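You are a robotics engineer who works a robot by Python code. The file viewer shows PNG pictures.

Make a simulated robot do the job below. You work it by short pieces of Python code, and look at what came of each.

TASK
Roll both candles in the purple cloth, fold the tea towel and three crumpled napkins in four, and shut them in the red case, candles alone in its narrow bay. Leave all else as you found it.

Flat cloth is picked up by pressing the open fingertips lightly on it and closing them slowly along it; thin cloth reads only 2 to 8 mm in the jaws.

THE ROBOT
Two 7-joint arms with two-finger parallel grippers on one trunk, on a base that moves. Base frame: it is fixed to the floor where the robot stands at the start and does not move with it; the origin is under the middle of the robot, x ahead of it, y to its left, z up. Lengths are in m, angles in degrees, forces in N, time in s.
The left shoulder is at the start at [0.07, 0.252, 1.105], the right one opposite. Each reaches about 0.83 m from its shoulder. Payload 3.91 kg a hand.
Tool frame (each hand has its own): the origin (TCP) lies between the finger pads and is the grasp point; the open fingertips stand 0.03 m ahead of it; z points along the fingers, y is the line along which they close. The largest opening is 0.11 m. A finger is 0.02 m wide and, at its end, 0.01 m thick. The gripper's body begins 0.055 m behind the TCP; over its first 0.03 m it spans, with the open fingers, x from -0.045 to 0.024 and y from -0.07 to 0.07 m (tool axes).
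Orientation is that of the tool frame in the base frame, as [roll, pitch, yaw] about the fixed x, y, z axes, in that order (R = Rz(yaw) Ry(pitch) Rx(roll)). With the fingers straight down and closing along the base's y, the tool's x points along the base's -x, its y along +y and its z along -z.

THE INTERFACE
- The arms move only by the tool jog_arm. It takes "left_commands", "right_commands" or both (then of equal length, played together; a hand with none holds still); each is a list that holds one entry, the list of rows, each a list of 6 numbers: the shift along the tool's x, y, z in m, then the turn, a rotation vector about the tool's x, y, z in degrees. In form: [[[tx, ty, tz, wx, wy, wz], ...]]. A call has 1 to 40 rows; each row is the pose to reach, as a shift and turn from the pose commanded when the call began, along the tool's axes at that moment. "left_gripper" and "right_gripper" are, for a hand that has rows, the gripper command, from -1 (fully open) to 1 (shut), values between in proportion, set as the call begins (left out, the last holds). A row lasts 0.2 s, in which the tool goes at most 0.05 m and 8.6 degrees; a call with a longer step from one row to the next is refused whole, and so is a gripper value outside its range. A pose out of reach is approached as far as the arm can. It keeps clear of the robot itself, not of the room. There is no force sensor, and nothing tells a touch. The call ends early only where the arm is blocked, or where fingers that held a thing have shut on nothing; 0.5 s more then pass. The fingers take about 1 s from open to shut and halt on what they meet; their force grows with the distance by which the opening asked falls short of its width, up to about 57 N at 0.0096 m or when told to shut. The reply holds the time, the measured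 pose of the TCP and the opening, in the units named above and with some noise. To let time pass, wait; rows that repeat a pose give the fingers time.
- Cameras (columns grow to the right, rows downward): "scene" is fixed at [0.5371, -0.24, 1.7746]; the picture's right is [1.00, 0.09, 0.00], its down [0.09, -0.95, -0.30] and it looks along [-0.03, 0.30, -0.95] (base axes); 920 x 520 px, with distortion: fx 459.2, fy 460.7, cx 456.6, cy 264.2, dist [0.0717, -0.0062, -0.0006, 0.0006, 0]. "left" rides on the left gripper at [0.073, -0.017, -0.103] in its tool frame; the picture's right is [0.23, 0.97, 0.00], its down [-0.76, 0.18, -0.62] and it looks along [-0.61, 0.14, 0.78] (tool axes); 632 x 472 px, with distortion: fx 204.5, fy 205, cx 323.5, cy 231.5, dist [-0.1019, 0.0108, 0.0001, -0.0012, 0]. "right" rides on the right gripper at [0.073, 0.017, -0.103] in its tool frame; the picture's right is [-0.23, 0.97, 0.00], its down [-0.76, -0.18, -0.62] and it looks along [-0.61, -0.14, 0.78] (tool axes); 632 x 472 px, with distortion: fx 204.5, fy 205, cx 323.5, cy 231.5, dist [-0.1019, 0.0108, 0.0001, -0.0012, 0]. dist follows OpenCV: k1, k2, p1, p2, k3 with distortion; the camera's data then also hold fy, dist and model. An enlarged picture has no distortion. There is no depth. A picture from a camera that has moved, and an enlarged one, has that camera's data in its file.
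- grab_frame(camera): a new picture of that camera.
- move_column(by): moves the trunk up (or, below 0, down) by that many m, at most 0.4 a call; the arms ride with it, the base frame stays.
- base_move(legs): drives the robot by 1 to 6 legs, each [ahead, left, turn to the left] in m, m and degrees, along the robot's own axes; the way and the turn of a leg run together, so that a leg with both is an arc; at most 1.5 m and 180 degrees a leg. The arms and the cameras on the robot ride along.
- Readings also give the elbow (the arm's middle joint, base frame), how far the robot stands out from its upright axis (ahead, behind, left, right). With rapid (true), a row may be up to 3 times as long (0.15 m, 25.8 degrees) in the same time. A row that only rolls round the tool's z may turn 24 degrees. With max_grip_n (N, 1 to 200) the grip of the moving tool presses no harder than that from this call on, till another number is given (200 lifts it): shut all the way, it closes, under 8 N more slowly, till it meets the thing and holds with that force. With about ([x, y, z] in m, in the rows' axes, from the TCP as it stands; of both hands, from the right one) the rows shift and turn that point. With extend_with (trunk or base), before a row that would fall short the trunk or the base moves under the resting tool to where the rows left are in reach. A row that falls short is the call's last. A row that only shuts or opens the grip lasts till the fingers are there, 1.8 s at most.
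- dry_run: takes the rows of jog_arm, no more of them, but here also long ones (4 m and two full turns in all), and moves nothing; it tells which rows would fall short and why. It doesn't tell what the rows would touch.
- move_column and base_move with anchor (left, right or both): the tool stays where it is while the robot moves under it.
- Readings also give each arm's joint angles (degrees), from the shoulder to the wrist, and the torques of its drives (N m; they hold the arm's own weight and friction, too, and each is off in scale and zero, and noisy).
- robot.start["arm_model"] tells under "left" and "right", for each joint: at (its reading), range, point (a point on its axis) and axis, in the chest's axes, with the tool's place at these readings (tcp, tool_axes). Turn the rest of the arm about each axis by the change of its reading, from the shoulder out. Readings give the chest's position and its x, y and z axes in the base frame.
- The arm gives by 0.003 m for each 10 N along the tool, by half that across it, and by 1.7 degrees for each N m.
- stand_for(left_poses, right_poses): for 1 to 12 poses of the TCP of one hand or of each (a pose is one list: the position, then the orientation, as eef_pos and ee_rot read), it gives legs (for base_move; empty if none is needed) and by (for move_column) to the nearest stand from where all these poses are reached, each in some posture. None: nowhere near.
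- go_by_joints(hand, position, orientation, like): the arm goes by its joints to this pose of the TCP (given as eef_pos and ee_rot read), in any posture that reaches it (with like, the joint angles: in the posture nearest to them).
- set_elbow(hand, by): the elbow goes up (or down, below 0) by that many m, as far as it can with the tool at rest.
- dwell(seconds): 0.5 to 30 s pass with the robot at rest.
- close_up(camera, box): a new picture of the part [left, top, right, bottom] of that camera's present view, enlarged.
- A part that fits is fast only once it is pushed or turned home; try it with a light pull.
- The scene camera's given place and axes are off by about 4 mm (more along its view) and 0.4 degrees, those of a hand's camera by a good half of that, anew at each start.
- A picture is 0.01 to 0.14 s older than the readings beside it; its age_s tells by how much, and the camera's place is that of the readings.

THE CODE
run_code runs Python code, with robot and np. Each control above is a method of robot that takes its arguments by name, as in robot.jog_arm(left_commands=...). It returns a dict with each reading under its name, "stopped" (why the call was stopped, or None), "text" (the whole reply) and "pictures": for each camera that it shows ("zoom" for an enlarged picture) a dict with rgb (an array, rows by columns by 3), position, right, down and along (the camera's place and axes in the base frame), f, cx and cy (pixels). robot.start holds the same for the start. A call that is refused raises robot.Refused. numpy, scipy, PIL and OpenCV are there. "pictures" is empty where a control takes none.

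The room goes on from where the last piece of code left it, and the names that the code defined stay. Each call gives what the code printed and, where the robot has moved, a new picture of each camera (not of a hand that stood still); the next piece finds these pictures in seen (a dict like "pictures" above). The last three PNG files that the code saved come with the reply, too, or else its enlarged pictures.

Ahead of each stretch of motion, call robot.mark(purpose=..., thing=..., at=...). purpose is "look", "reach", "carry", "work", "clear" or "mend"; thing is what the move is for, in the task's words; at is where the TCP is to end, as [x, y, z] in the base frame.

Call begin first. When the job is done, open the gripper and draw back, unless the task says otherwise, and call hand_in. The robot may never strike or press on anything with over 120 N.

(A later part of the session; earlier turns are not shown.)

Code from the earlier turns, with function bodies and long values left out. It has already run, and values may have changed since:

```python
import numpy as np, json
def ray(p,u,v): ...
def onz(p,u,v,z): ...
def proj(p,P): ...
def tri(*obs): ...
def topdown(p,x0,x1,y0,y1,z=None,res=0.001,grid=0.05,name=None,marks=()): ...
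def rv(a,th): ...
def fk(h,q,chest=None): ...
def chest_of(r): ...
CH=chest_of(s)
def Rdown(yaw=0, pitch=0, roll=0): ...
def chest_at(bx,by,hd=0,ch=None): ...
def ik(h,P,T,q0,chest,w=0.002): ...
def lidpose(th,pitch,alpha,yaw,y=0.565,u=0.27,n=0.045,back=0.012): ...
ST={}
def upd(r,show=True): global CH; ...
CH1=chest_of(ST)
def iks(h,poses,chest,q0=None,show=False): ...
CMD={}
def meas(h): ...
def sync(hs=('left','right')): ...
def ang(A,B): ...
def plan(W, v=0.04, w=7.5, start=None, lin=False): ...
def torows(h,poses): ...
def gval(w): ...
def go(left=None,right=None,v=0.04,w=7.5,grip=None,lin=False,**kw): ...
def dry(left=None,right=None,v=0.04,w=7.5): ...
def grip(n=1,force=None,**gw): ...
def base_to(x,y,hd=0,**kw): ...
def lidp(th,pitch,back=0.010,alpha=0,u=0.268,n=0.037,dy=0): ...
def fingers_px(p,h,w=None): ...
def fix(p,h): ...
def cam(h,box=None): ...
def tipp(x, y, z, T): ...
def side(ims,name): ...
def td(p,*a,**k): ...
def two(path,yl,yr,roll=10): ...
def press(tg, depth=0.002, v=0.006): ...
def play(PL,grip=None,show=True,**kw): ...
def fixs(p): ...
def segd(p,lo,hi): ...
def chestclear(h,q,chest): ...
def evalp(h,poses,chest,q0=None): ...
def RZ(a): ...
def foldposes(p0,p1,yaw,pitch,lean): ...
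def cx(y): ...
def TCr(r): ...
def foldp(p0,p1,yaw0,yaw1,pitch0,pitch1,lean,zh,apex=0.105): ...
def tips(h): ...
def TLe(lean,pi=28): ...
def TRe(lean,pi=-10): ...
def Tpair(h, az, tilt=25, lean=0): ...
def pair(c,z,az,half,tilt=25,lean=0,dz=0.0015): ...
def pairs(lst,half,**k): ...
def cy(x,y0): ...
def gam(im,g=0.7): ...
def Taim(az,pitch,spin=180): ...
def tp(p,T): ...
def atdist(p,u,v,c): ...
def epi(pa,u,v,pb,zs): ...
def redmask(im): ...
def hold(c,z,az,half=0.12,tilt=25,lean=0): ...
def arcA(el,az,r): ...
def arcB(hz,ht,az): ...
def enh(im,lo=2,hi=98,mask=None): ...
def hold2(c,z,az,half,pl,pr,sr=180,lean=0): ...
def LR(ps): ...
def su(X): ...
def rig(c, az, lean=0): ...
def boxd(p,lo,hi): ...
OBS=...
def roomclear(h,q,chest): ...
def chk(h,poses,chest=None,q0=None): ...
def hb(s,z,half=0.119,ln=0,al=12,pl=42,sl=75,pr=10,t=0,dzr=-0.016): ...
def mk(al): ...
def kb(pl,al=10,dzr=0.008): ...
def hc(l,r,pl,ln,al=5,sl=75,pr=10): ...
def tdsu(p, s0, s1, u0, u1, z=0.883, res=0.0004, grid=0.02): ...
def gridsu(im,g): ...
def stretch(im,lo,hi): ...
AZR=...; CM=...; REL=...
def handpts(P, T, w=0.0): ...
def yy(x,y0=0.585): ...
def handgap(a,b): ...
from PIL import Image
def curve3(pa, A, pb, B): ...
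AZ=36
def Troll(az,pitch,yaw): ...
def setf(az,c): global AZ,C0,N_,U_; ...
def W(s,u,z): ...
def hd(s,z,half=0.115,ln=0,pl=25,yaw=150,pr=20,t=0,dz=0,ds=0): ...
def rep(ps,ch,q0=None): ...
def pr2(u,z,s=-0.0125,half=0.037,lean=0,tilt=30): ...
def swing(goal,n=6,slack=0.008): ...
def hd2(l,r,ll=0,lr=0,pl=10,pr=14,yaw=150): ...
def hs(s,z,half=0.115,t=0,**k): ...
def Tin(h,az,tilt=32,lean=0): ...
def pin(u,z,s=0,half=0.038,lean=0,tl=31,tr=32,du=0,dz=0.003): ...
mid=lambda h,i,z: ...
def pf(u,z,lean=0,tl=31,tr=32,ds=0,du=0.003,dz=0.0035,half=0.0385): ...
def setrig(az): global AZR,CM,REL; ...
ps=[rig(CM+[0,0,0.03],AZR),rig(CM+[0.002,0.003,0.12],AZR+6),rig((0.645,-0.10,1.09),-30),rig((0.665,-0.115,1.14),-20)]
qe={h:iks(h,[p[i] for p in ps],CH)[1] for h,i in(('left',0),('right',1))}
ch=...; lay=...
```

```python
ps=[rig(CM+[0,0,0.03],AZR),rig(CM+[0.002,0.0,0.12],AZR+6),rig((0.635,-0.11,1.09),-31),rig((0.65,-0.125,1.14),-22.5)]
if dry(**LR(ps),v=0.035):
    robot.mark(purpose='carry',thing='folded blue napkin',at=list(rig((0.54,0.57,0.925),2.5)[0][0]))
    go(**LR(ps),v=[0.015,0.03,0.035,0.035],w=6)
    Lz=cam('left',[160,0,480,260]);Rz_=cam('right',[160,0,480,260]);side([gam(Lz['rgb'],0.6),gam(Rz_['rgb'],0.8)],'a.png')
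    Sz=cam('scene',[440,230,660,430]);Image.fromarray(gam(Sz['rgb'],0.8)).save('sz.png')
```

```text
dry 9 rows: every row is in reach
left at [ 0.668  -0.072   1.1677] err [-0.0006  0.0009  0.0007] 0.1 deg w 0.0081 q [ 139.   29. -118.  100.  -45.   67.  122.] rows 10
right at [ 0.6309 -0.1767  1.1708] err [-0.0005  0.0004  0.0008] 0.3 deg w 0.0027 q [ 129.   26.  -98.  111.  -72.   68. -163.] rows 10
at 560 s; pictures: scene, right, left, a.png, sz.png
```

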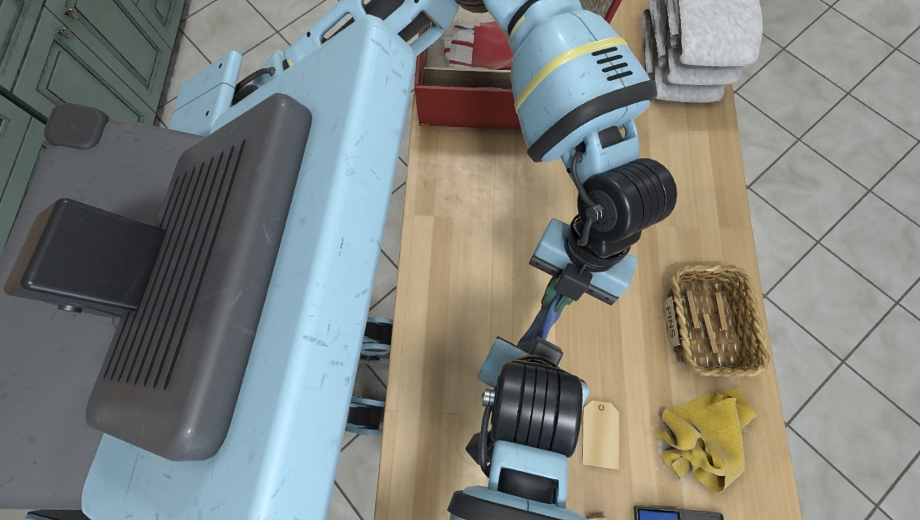

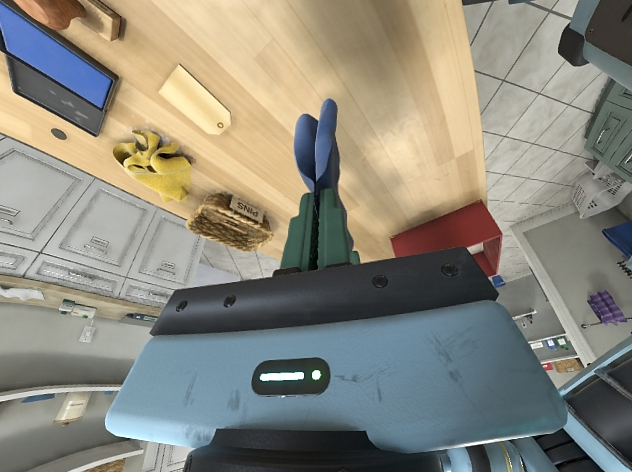

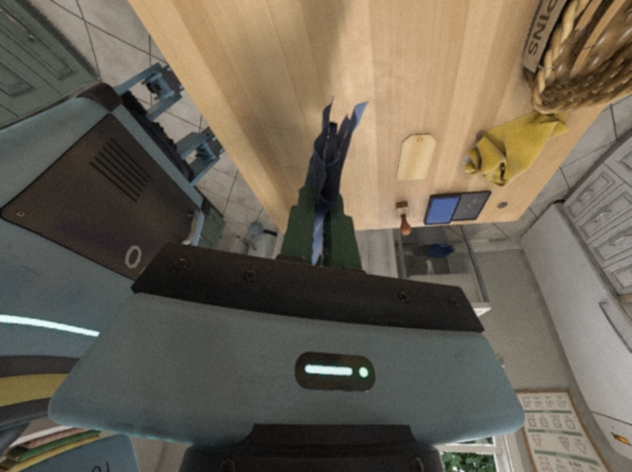

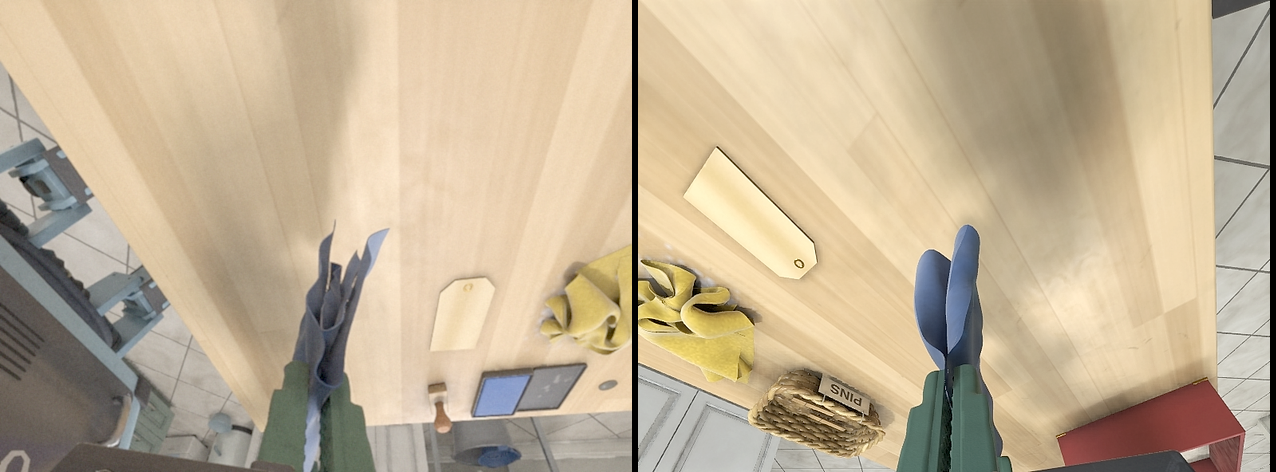

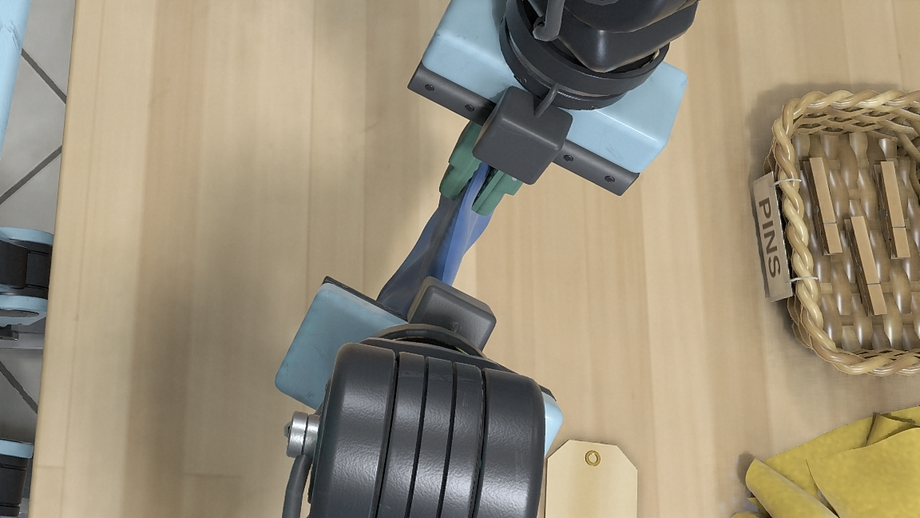

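```python
def arcleg(x,y,hd):
    bx,by,bh=ST['robot x, y, heading'];th=np.radians(hd-bh);d=RZ(-bh)@np.array([x-bx,y-by,0])
    f=1 if abs(th)<1e-4 else (th/2)/np.sin(th/2);v=f*(rv([0,0,1],-th/2)@d);return [float(v[0]),float(v[1]),float(hd-bh)]
def arcpath(leg,n=12):
    bx,by,bh=ST['robot x, y, heading'];p=np.array([bx,by,0.]);out=[]
    for i in range(n*10):
        a=bh+leg[2]*(i+0.5)/(n*10);p=p+RZ(a)@np.array([leg[0],leg[1],0])/(n*10)
        if i%10==9: out.append((p[0],p[1],bh+leg[2]*(i+1)/(n*10)))
    return out
def ridepts():
    pts=[]
    for h in('left','right'):
        P,T=meas(h);pts+=list(handpts(P,T))+[P+T@np.array([0.095,y,-0.103]) for y in(-0.04,0.04)]
        _,_,J=fk(h,np.array(ST[h+'_joint angles'],float),CH)
        for t in np.linspace(0,1,6): pts.append(J[3]*(1-t)+J[5]*t+[0.06,0,0])
    return np.array(pts)
leg=arcleg(0.15,0.36,25);print(leg)
bx,by,bh=ST['robot x, y, heading'];Q=(RZ(-bh)@(ridepts()-[bx,by,0]).T).T
for x,y,a in arcpath(leg):
    X=(RZ(a)@Q.T).T+[x,y,0];print('%.3f %.3f %.0f'%(x,y,a),'lid %.3f'%min(boxd(p,*OBS['lid']) for p in X),'case %.3f'%min(boxd(p,*OBS['case']) for p in X))
```

```text
[0.031083000845911257, 0.5313060248718475, 24.8]
0.237 -0.117 2 lid 0.179 case 0.336
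0.237 -0.073 4 lid 0.153 case 0.296
0.235 -0.028 6 lid 0.124 case 0.263
0.232 0.016 8 lid 0.090 case 0.242
0.227 0.060 11 lid 0.028 case 0.224
0.221 0.104 13 lid 0.009 case 0.211
0.213 0.148 15 lid 0.013 case 0.209
0.203 0.191 17 lid 0.031 case 0.209
0.192 0.234 19 lid 0.051 case 0.209
0.180 0.276 21 lid 0.072 case 0.209
0.166 0.318 23 lid 0.092 case 0.209
0.150 0.360 25 lid 0.106 case 0.209
at 560 s; pictures: none, as the robot has not moved
```

```python
keep=list(ST['robot x, y, heading'])
leg1=arcleg(0.15,0.06,8);path=arcpath(leg1,5)
ST['robot x, y, heading']=[0.15,0.06,8];leg2=arcleg(0.15,0.36,25);path+=arcpath(leg2,8);ST['robot x, y, heading']=keep
m=[min(boxd(p,*OBS['lid']) for p in (RZ(a)@Q.T).T+[x,y,0]) for x,y,a in path];print(np.round(m,3))
if min(m)>0.04:
    r=upd(robot.base_move(legs=[leg1,leg2]));sync()
    print(ST['robot x, y, heading'],tips('left'),tips('right'))
    L=cam('left');R=cam('right')
```

```text
[0.188 0.172 0.154 0.111 0.077 0.063 0.06  0.064 0.072 0.082 0.093 0.102 0.106]
t 565.3 stopped None base [0.1496, 0.3562, 25.3] chest [0.1551, 0.3589, 1.2398] bow 13.4
  left [0.5051, 0.622, 1.167] [-179.9, 18.1, 92.3] w 0.0076 q [139.2, 29.4, -118.5, 99.9, -44.9, 67.1, 121.7]
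  right [0.5154, 0.511, 1.1705] [179.7, 18.1, -87.9] w 0.0027 q [129.1, 25.7, -98.2, 111.3, -72.3, 67.6, -163.1]
[0.1496, 0.3562, 25.3] [0.5054 0.6127 1.1385] [0.5149 0.5203 1.142 ]
at 566 s; pictures: scene, right, left
```

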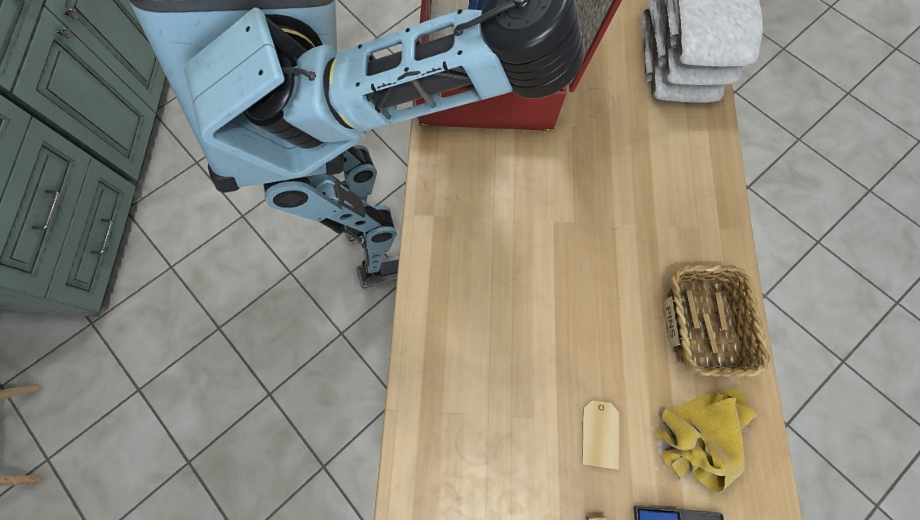

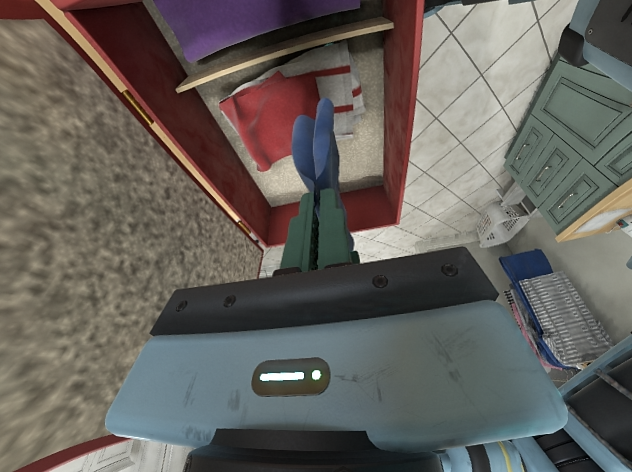

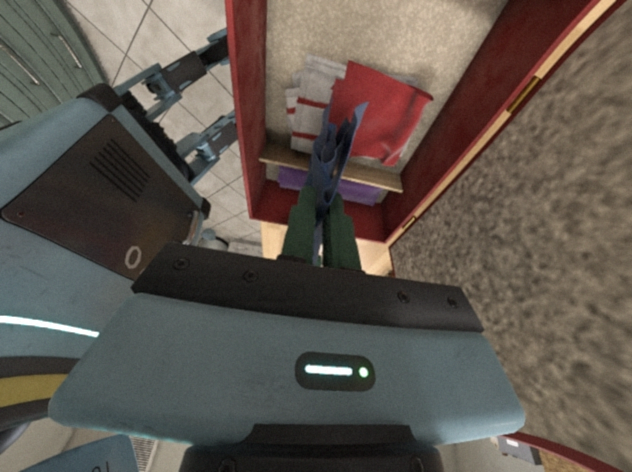

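```python
Lz=cam('left',[270,30,460,200]);Rz_=cam('right',[200,30,390,190])
side([gam(Lz['rgb'],0.6),gam(Rz_['rgb'],0.7)],'a.png')
a=td(L,0.38,0.74,0.35,0.80,z=0.905,res=0.0007);b=td(R,0.38,0.74,0.35,0.80,z=0.905,res=0.0007);side([gam(a,0.65),gam(b,0.75)],'b.png')
```

```text
at 566 s; pictures: a.png, b.png
```

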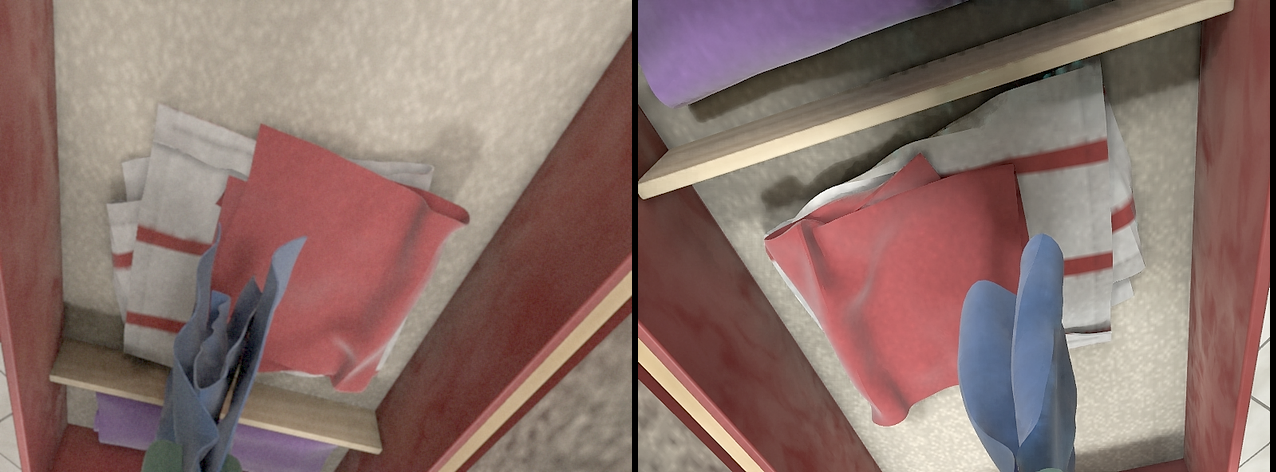

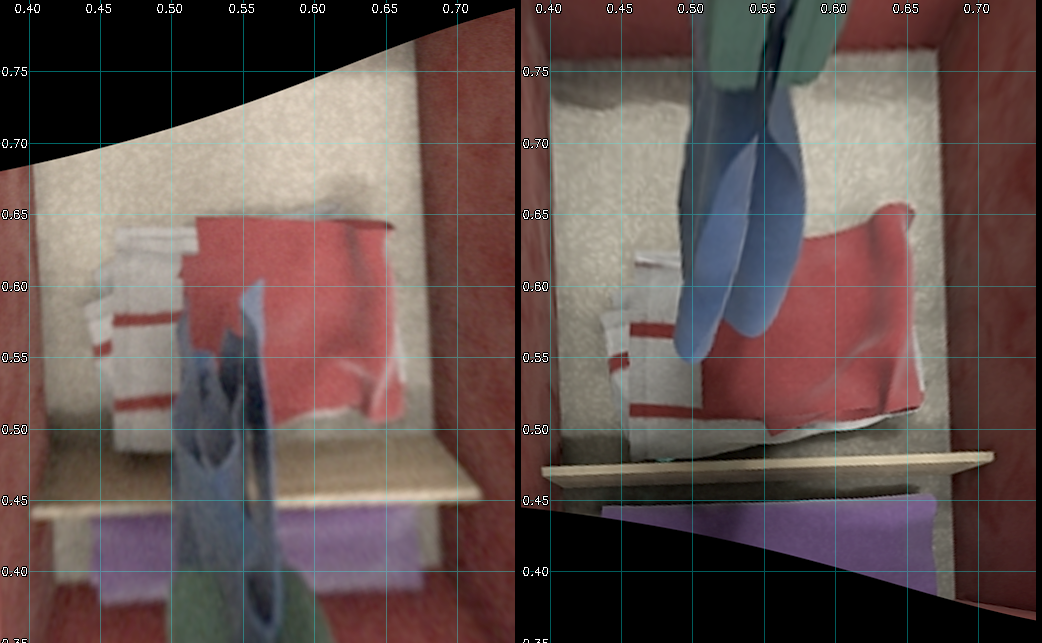

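```python
def rig2(c,az,lean=0,dl=0,dr=0):
    # as rig, each hand tipped about its own tips: dl, dr >0 lean the hand further outward
    out=[]
    for (P,T),d,sg in zip(rig(c,az,lean),(dl,dr),(-1,1)):
        t=P+0.03*T[:,2];ax=T[:,1]*np.sign(T[:,1]@(RZ(az)@np.array([1.,0,0])));out.append(tp(t,rv(ax,np.radians(sg*d))@T))
    return tuple(out)
def casegap(P,T,h):
    cy=-0.017 if h=='left' else 0.017
    pts=[P+T@np.array([x,y,z]) for x in(-0.045,0.024) for y in np.linspace(-0.07,0.07,5) for z in(-0.055,-0.085,-0.11)]
    pts+=[P+T@np.array([0.073+a,cy+b,-0.103+c]) for a in(-0.02,0.022) for b in(-0.022,0.022) for c in(-0.03,0.012)]
    pts+=[P+T@np.array([x,y,z]) for x in(-0.011,0.011) for y in(-0.025,0.025) for z in(-0.05,-0.02,0.0)]
    pts+=[P+T@np.array([0.05*np.cos(a),0.05*np.sin(a),z]) for a in np.arange(8)*np.pi/4 for z in(-0.14,-0.19,-0.24)]
    X=(RZ(-2.5)@(np.array(pts)-[0.549,0.5755,0]).T).T
    walls={'front':([-0.155,-0.215,0.8],[-0.14,0.215,1.003]),'back':([0.138,-0.215,0.8],[0.155,0.215,1.003]),'left':([-0.155,0.198,0.8],[0.155,0.215,1.003]),'right':([-0.155,-0.215,0.8],[0.155,-0.198,1.003]),'div':([-0.14,-0.111,0.8],[0.14,-0.101,0.937]),'lid':([0.15,-0.215,1.0],[0.2,0.215,1.31])}
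    return {k:round(float(min(boxd(p,*b) for p in X)),3) for k,b in walls.items()}
def gaps(ps):
    PL=plan(LR(ps));out={}
    for h in PL:
        for P,T in PL[h]:
            for k,v in casegap(P,T,h).items(): out[(h[0],k)]=min(out.get((h[0],k),9),v)
    return {k:v for k,v in out.items() if v<0.035},min(handgap(a,b) for a,b in zip(PL['left'],PL['right']))
yb=0.672
for az in (2.5,-4):
    lay=[rig2((0.46,yb-0.02,1.09),az,0,-6,4),rig2((0.445,yb,1.02),az,0,-9,7),rig2((0.448,yb,0.997),az,-2,-9,7),rig2((0.475,yb,0.983),az,-6,-9,7),rig2((0.503,yb,0.961),az,-10,-9,7),rig2((0.526,yb,0.935),az,-13,-9,7),rig2((0.536,yb,0.918),az,-15,-9,7)]
    print([ (np.degrees(np.arcsin(p[1][1,2])).round()) for p in lay[-1]],gaps(lay));dry(**LR(lay))
```

```text
[np.float64(-10.0), np.float64(24.0)] ({('l', 'left'): 0.014}, np.float64(0.056))
dry 9 rows: right hand would fall short: row 8, 9 (row 8: joint 7 at its end (1 is at the shoulder); short by 0.009 m and 1.0 degrees; another posture of the arm reaches the last pose; with extend_with the robot looks for a place from which the rows are in reach)
[np.float64(-8.0), np.float64(26.0)] ({('l', 'front'): 0.032, ('l', 'left'): 0.016, ('r', 'front'): 0.023}, np.float64(0.056))
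dry 10 rows: every row is in reach
at 566 s; pictures: scene
```

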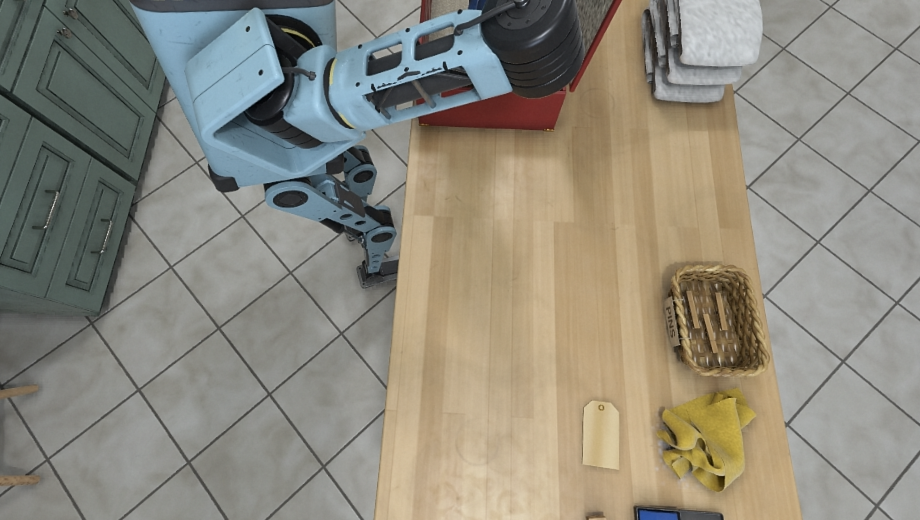

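```python
az=-3
lay=[rig2((0.46,yb-0.02,1.09),az,0,-6,4),rig2((0.443,yb,1.035),az,0,-9,7),rig2((0.442,yb,1.008),az,0,-9,7)]
rest=[rig2((0.475,yb,0.983),az,-6,-9,7),rig2((0.503,yb,0.961),az,-10,-9,7),rig2((0.526,yb,0.935),az,-13,-10,7),rig2((0.536,yb,0.92),az,-14,-10,7)]
PL=plan(LR(lay+rest));print(chk('left',PL['left']),chk('right',PL['right']))
if dry(**LR(lay+rest)):
    go(**LR(lay),v=[0.035,0.03,0.02])
    L=cam('left');R=cam('right')
    Lz=cam('left',[230,50,530,270]);Rz_=cam('right',[120,40,420,260]);Image.fromarray(gam(Lz['rgb'],0.6)).resize((948,708)).save('a.png');Image.fromarray(gam(Rz_['rgb'],0.7)).resize((948,708)).save('b.png')
```

```text
({'case': -0.033, 'lid': 0.045}, array([ 113.,   19., -128.,   72.,  -56.,   72.,  102.]), array([0.32, 0.81, 1.27])) ({'case': -0.04, 'lid': 0.046}, array([ 100.,   13., -107.,   86.,  -82.,   45., -170.]), array([0.6 , 0.24, 1.21]))
dry 10 rows: every row is in reach
left at [0.4417 0.7239 1.0365] err [-0.0002  0.0011  0.0004] 0.3 deg w 0.0076 q [ 129.   45. -125.  112.  -70.   64.  118.] rows 8
right at [0.442  0.6141 1.0367] err [0.0003 0.0008 0.    ] 0.2 deg w 0.0027 q [ 120.    4. -110.  108.  -99.   50. -133.] rows 8
at 568 s; pictures: scene, right, left, a.png, b.png
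```

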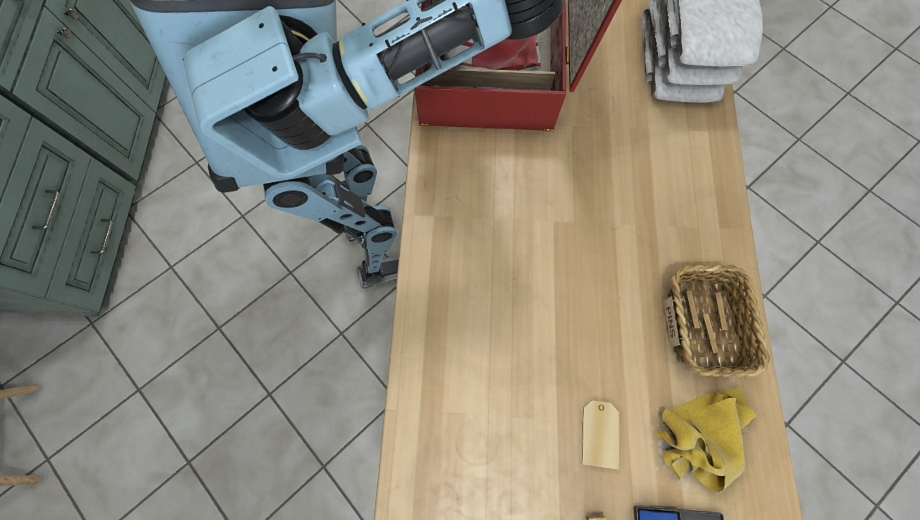

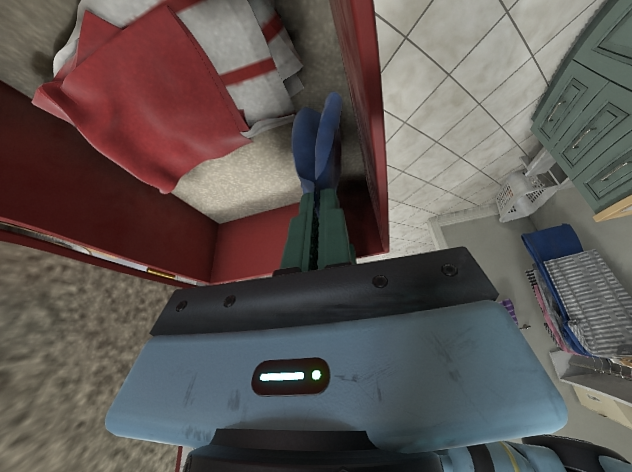

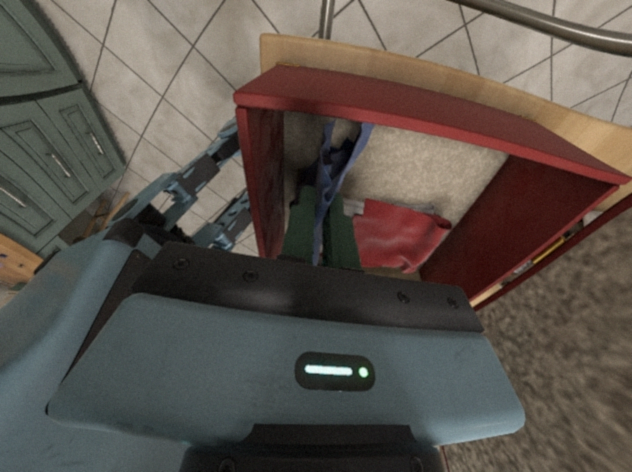

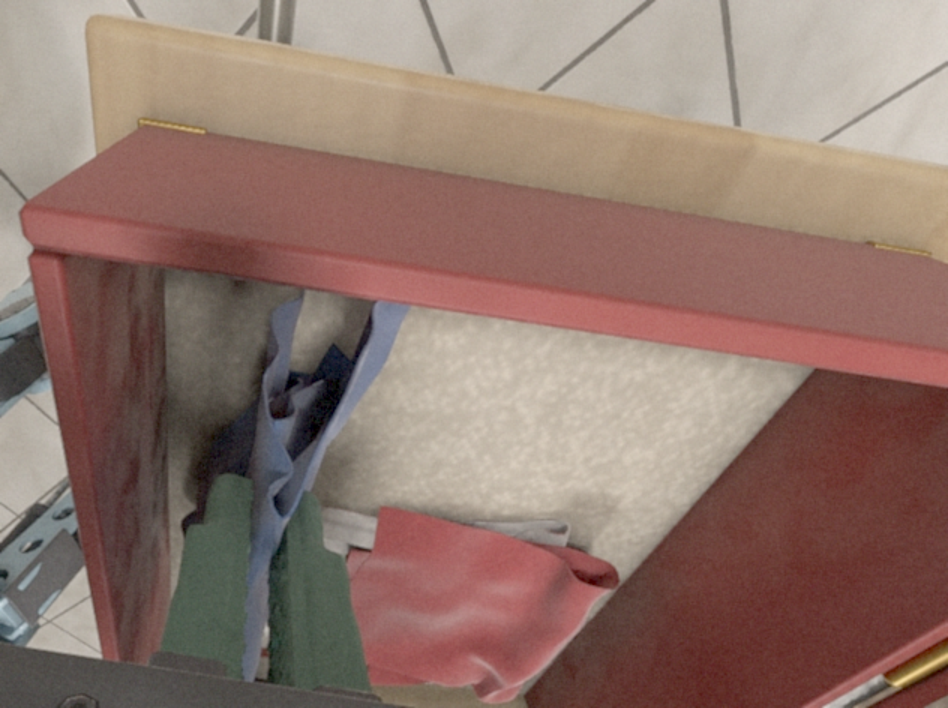

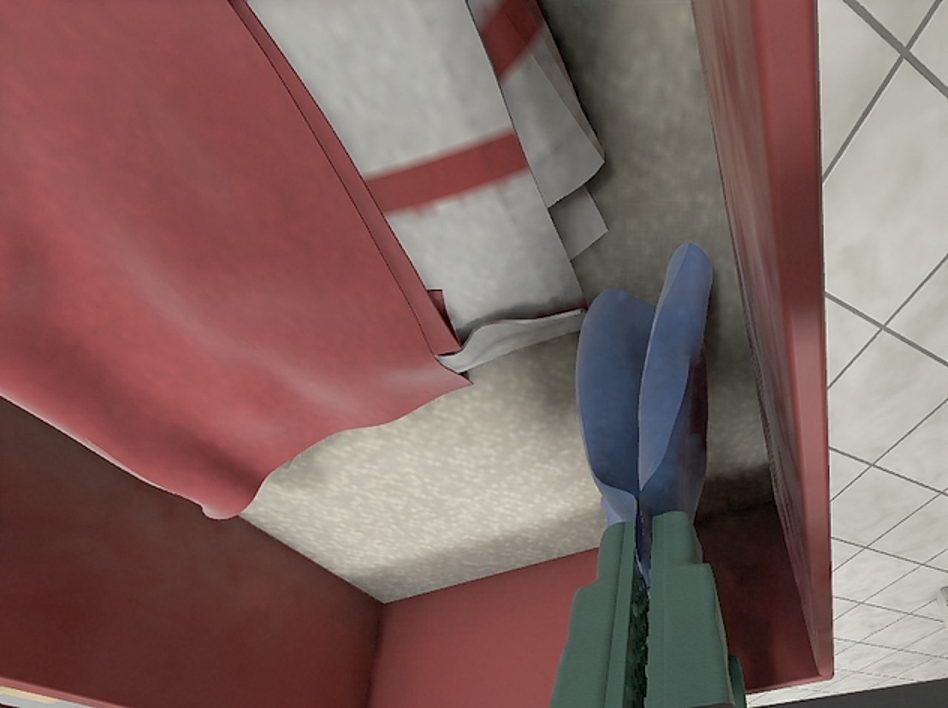

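```python
k=1/1.5
for a in [(690,243),(610,290)]:
    o,d=ray(Rz_,a[0]*k,a[1]*k);print([(o+(y-o[1])/d[1]*d).round(3).tolist() for y in (0.60,0.61,0.62)])
print('red corners',[onz(Rz_,a[0]*k,a[1]*k,0.903).round(3) for a in [(470,382),(458,352),(443,290)]])
rest=[rig2((0.456,yb,0.996),az,-2,-9,7),rig2((0.485,yb,0.985),az,-5,-9,7),rig2((0.515,yb,0.974),az,-8,-9,7),rig2((0.543,yb,0.952),az,-10,-10,7),rig2((0.56,yb,0.924),az,-10,-10,7)]
PL=plan(LR(rest));print(gaps(rest),chk('left',PL['left'])[0],chk('right',PL['right'])[0])
if dry(**LR(rest),v=0.018):
    go(**LR(rest),v=0.018)
    L=cam('left');R=cam('right')
    Lz=cam('left',[130,50,430,270]);Rz_=cam('right',[220,60,520,280]);Image.fromarray(gam(Lz['rgb'],0.6)).resize((948,708)).save('a.png');Image.fromarray(gam(Rz_['rgb'],0.7)).resize((948,708)).save('b.png')
```

```text
[[0.415, 0.6, 0.921], [0.415, 0.61, 0.902], [0.415, 0.62, 0.884]]
[[0.442, 0.6, 0.931], [0.444, 0.61, 0.913], [0.447, 0.62, 0.896]]
red corners [array([0.513, 0.633, 0.903]), array([0.51 , 0.619, 0.903]), array([0.501, 0.598, 0.903])]
({('l', 'back'): 0.034, ('l', 'left'): 0.019}, np.float64(0.055)) {'case': -0.028, 'lid': 0.036} {'case': -0.034, 'lid': 0.04}
dry 10 rows: every row is in reach
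left at [0.5644 0.7229 0.9519] err [-0.0004  0.0009 -0.0004] 0.2 deg w 0.0076 q [ 110.   20. -122.   69.  -62.   73.  103.] rows 10
right at [0.564  0.6135 0.9516] err [-0.0006  0.0005 -0.0002] 0.3 deg w 0.0027 q [ 103.   12. -110.   85.  -83.   44. -170.] rows 10
at 571 s; pictures: scene, right, left, a.png, b.png
```

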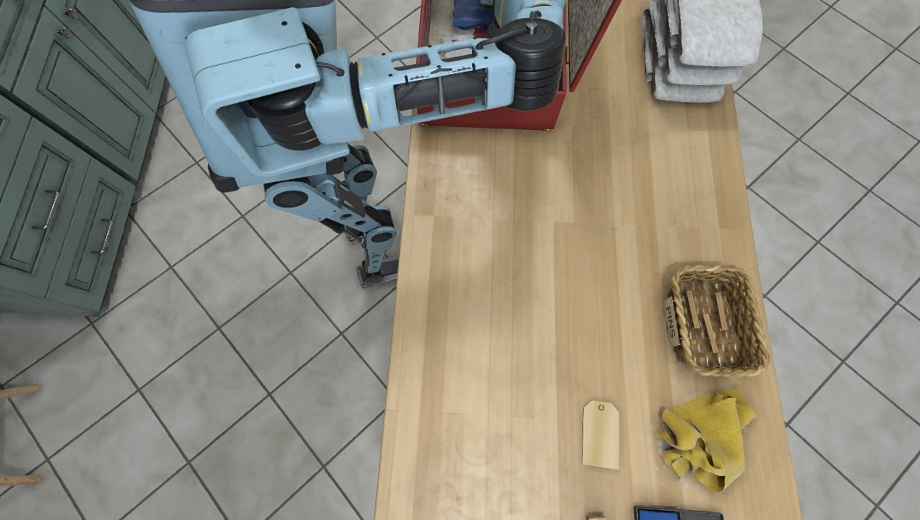

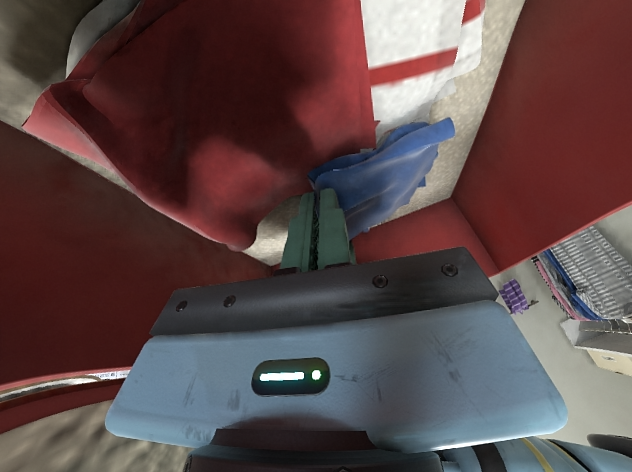

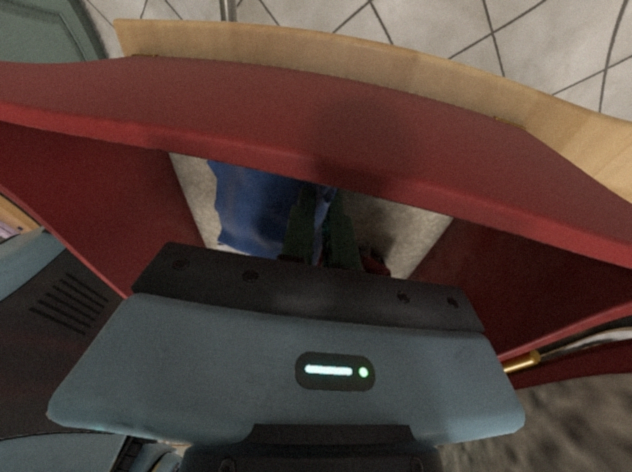

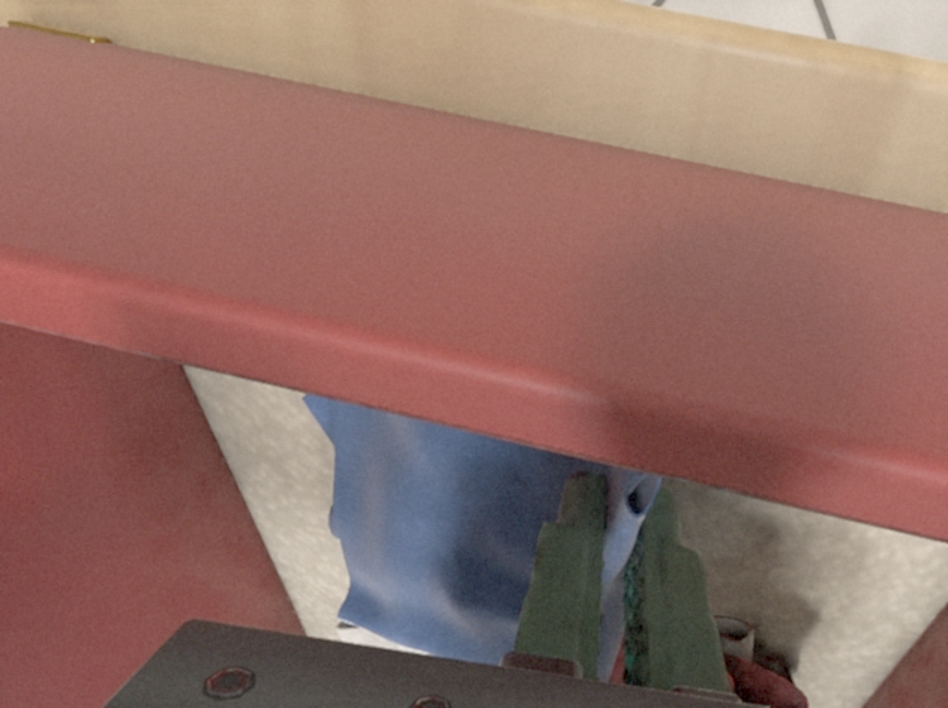

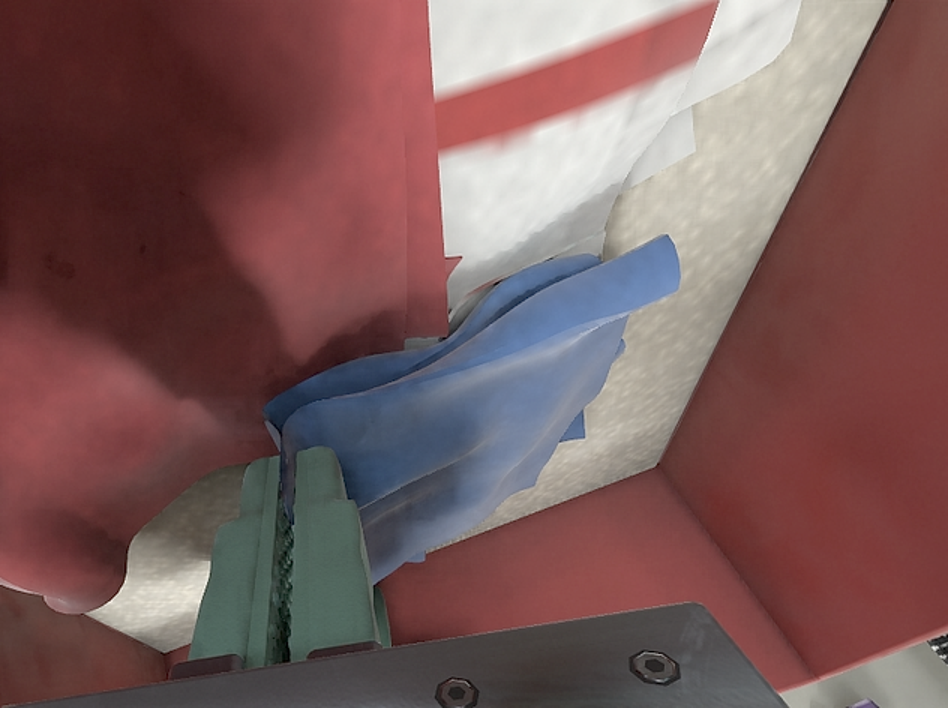

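```python
off=[rig2((0.577,yb,0.928),az-1,-6,-10,7),rig2((0.598,yb,0.945),az-3,0,-10,7),rig2((0.60,yb-0.005,0.99),az-6,6,-9,6),rig2((0.56,yb-0.04,1.07),az-10,6,-4,3)]
PL=plan(LR(off));print(gaps(off),chk('left',PL['left'])[0],chk('right',PL['right'])[0])
if dry(**LR(off),v=0.02):
    robot.mark(purpose='clear',thing='folded blue napkin',at=list(off[-1][0][0]))
    grip(left=0.022,right=0.02)
    go(**LR(off),v=[0.012,0.018,0.03,0.04])
    L=cam('left');R=cam('right')
    a=td(L,0.38,0.74,0.45,0.80,z=0.90,res=0.0006);b=td(R,0.38,0.74,0.45,0.80,z=0.90,res=0.0006);side([gam(a,0.65),gam(b,0.75)],'b.png')
```

```text
({('l', 'back'): 0.014, ('l', 'left'): 0.02, ('l', 'lid'): 0.019, ('r', 'back'): 0.032, ('r', 'lid'): 0.034}, np.float64(0.055)) {'case': -0.017, 'lid': 0.03} {'case': -0.023, 'lid': 0.041}
dry 10 rows: every row is in reach
left at [0.5644 0.7229 0.953 ] err [-0.0004  0.0009  0.0007] 0.3 deg w 0.0216 q [ 110.   20. -122.   69.  -62.   73.  103.] rows 1
right at [0.564  0.6135 0.9516] err [-0.0006  0.0005 -0.0002] 0.3 deg w 0.0197 q [ 103.   12. -110.   85.  -83.   44. -170.] rows 1
left at [0.5662 0.6858 1.0969] err [-0.0003  0.0006 -0.0003] 0.4 deg w 0.0216 q [ 124.   29. -113.   85.  -58.   70.   99.] rows 8
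right at [0.5464 0.5779 1.0994] err [-0.0005  0.0011 -0.0002] 0.3 deg w 0.0197 q [ 127.   13. -109.  103.  -88.   58. -142.] rows 8
at 574 s; pictures: scene, right, left, b.png
```

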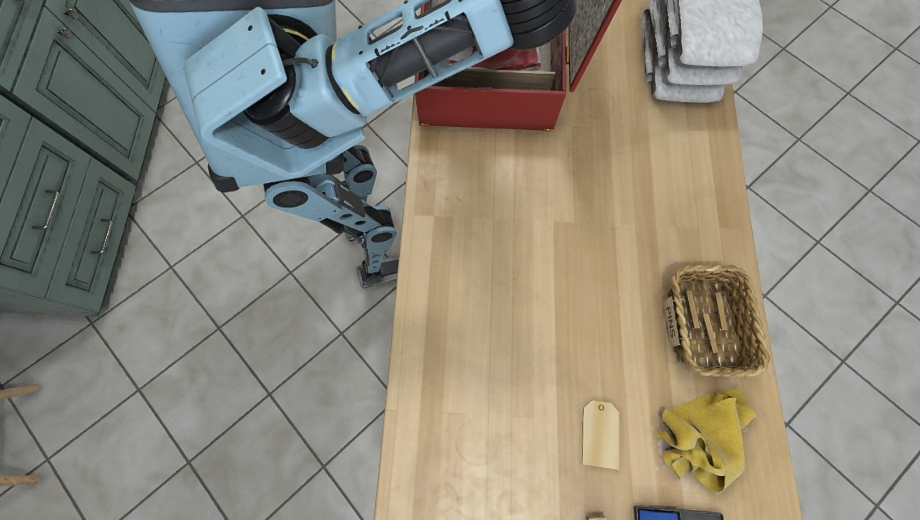

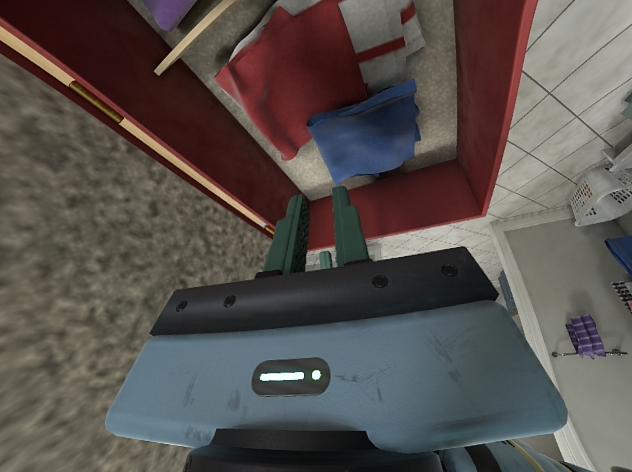

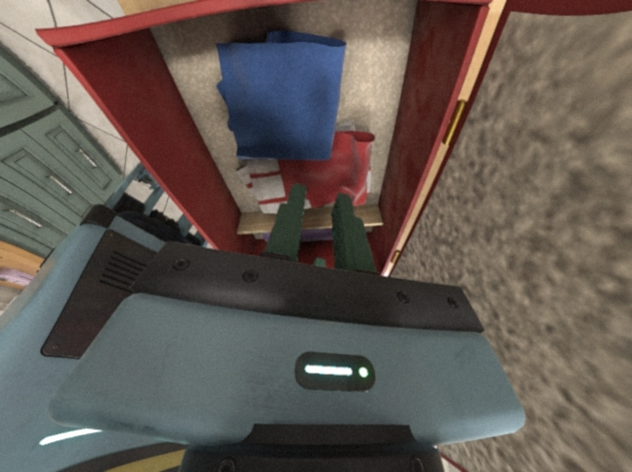

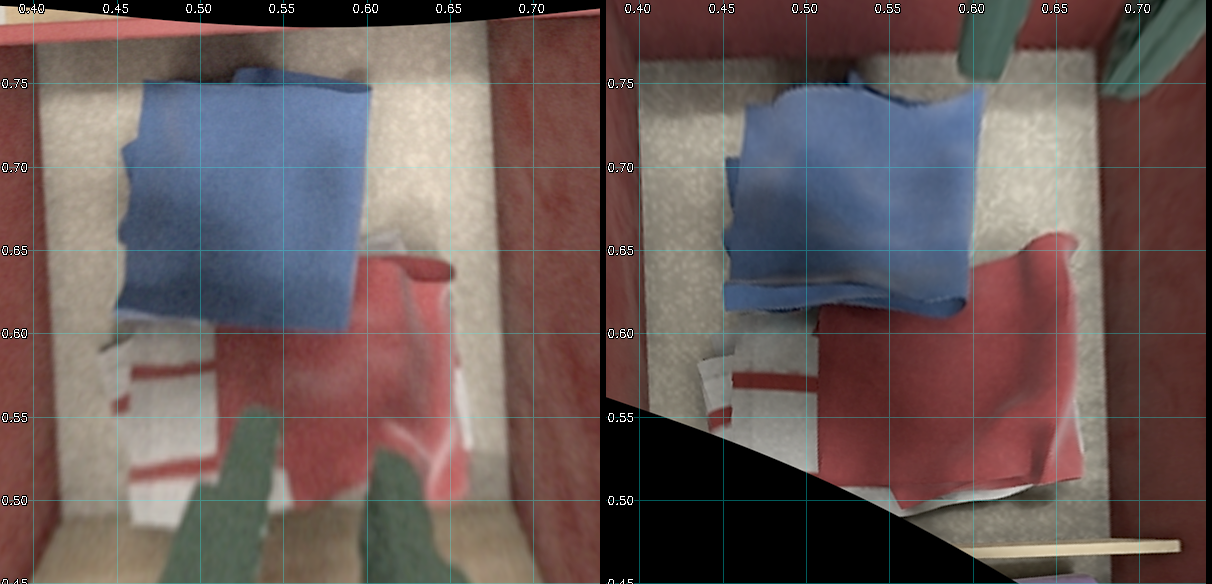

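```python
Lz=cam('left',[205,10,365,110]);Rz_=cam('right',[320,110,440,200])
Image.fromarray(gam(Lz['rgb'],0.55)).resize((1264,944)).save('a.png');Image.fromarray(gam(Rz_['rgb'],0.6)).resize((948,708)).save('b.png')
```

```text
at 574 s; pictures: a.png, b.png
```

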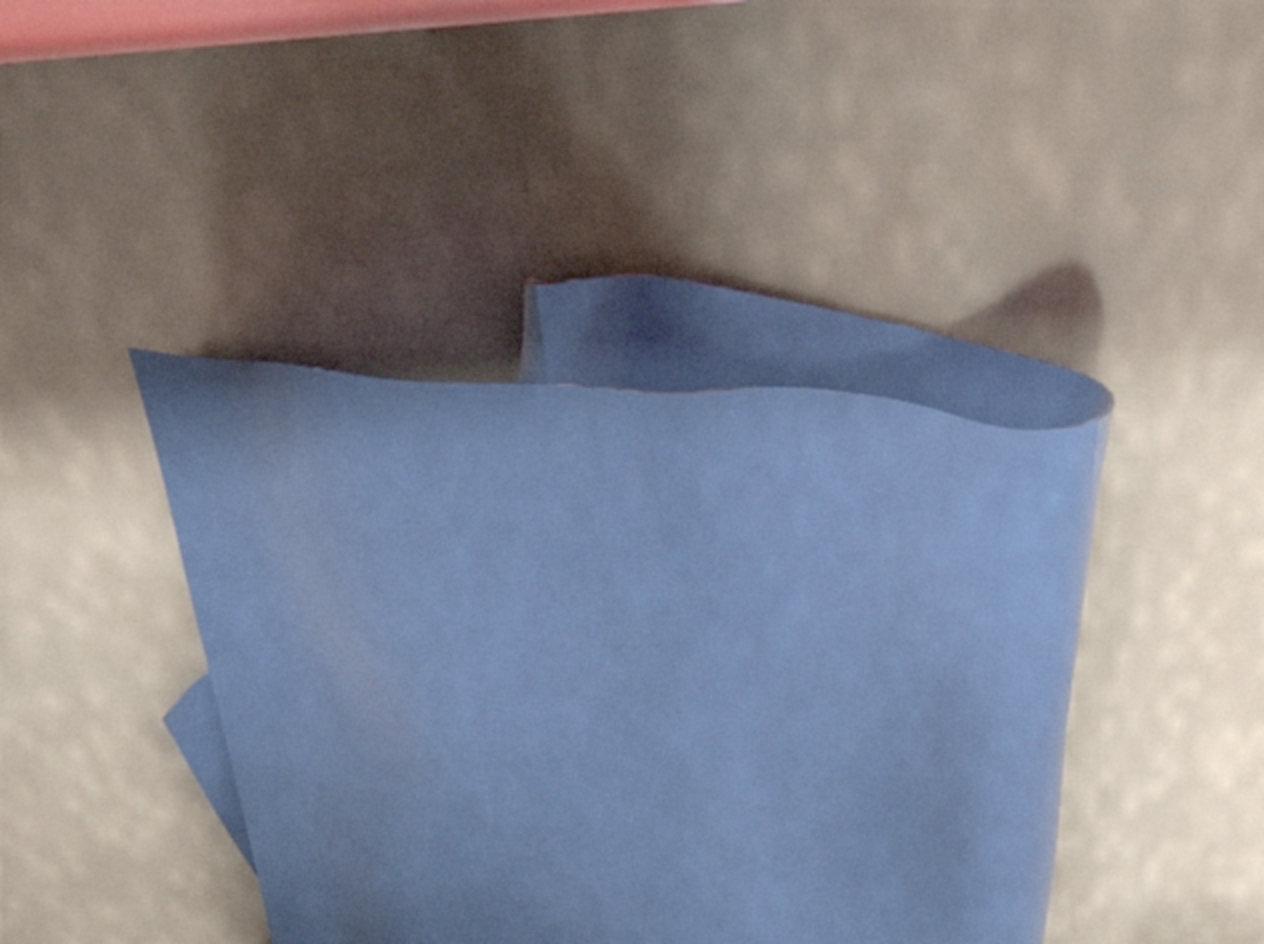

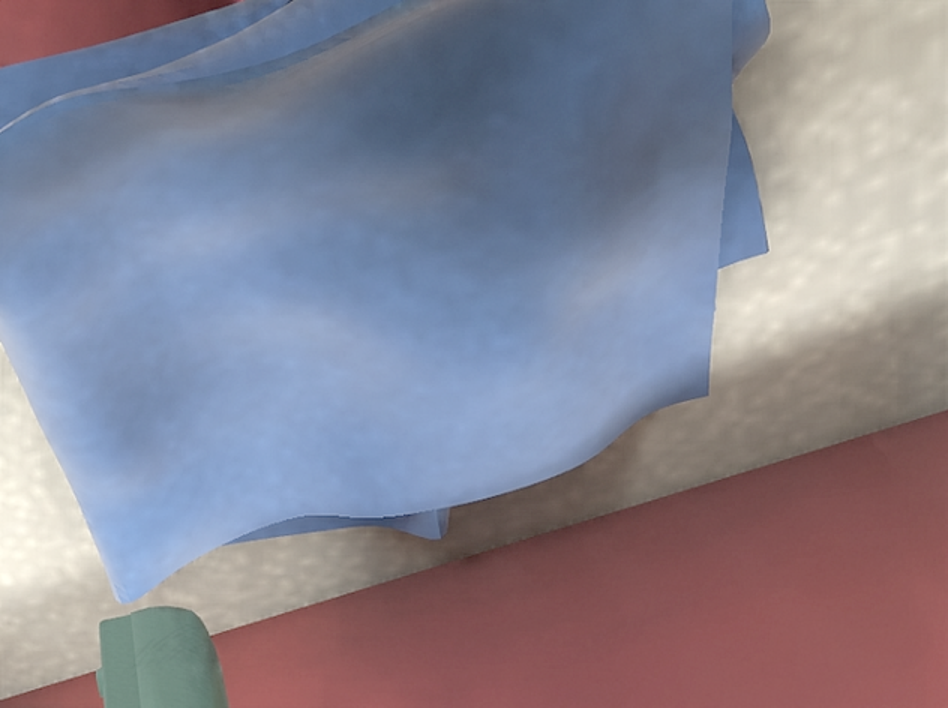

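```python
L2=cam('left',[290,120,390,190]);R2=cam('right',[270,80,370,160])
side([gam(L2['rgb'],0.55),gam(R2['rgb'],0.6)],'a.png')
print('left loop',tri((Lz,1112/2,402/2),(Rz_,122/1.5,602/1.5)))
print('top corner',tri((Lz,130/2,349/2),(Rz_,709/1.5,396/1.5)))
print('2nd corner',tri((Lz,163/2,719/2),(Rz_,768/1.5,251/1.5)))
print('tuck',tri((Lz,535/2,283/2),(Rz_,440/1.5,539/1.5)))
print('double fold',tri((L,331,159),(R,307,124)))
```

```text
left loop (array([0.6047, 0.7465, 0.9018]), [0.001, 0.001])
top corner (array([0.462 , 0.7512, 0.8882]), [0.0003, 0.0003])
2nd corner (array([0.4502, 0.7098, 0.8963]), [0.0005, 0.0005])
tuck (array([0.5249, 0.7584, 0.9011]), [0.0011, 0.0011])
double fold (array([0.5898, 0.6108, 0.9134]), [0.0, 0.0])
at 574 s; pictures: a.png
```

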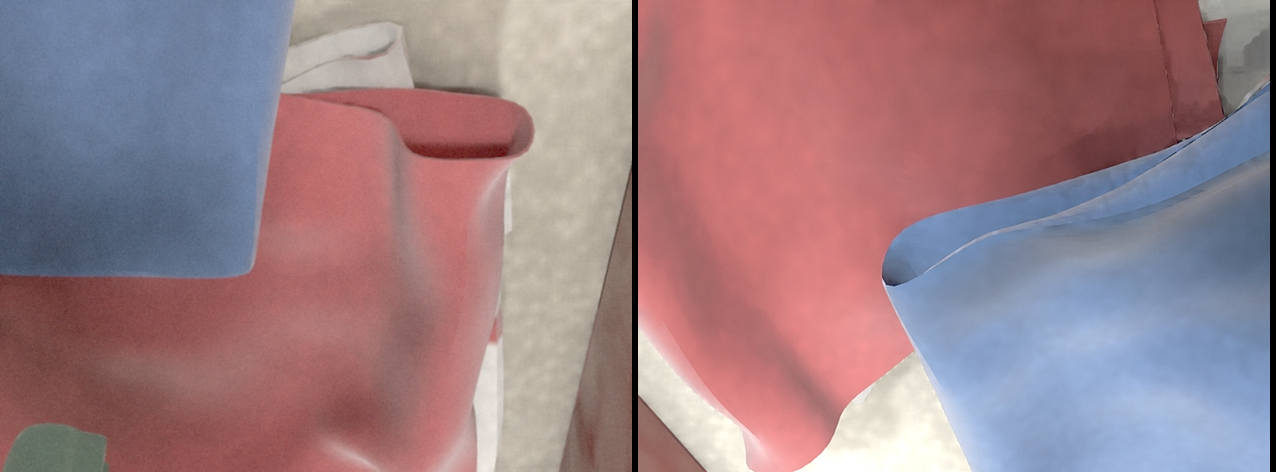

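```python
AZB=-6
TL,TR=Tin('left',AZB,-5,-3),Tin('right',AZB,31,0)
pl_,pr_=(0.581,0.708),(0.572,0.626)
down=[(tipp(0.575,0.70,0.99,TL),tipp(0.566,0.612,1.0,TR)),(tipp(*pl_,0.925,TL),tipp(*pr_,0.94,TR))]
fin=(tipp(*pl_,0.888,TL),tipp(*pr_,0.907,TR))
print(gaps(down+[fin]));PL=plan(LR(down+[fin]));print(chk('left',PL['left']),chk('right',PL['right']))
dry(**LR(down+[fin]))
```

```text
({('l', 'back'): 0.023, ('l', 'left'): 0.014, ('l', 'lid'): 0.034, ('r', 'div'): 0.031}, np.float64(0.033))
({'case': -0.05, 'lid': 0.045, 'table': 0.064}, array([ 111.,   14., -128.,   74.,  -75.,   63.,  113.]), array([0.34, 0.79, 1.26])) ({'case': -0.05, 'lid': 0.054, 'table': 0.073}, array([ 106.,   13., -116.,   93., -106.,   36., -148.]), array([0.6 , 0.24, 1.23]))
dry 7 rows: every row is in reach
at 574 s; pictures: scene
```

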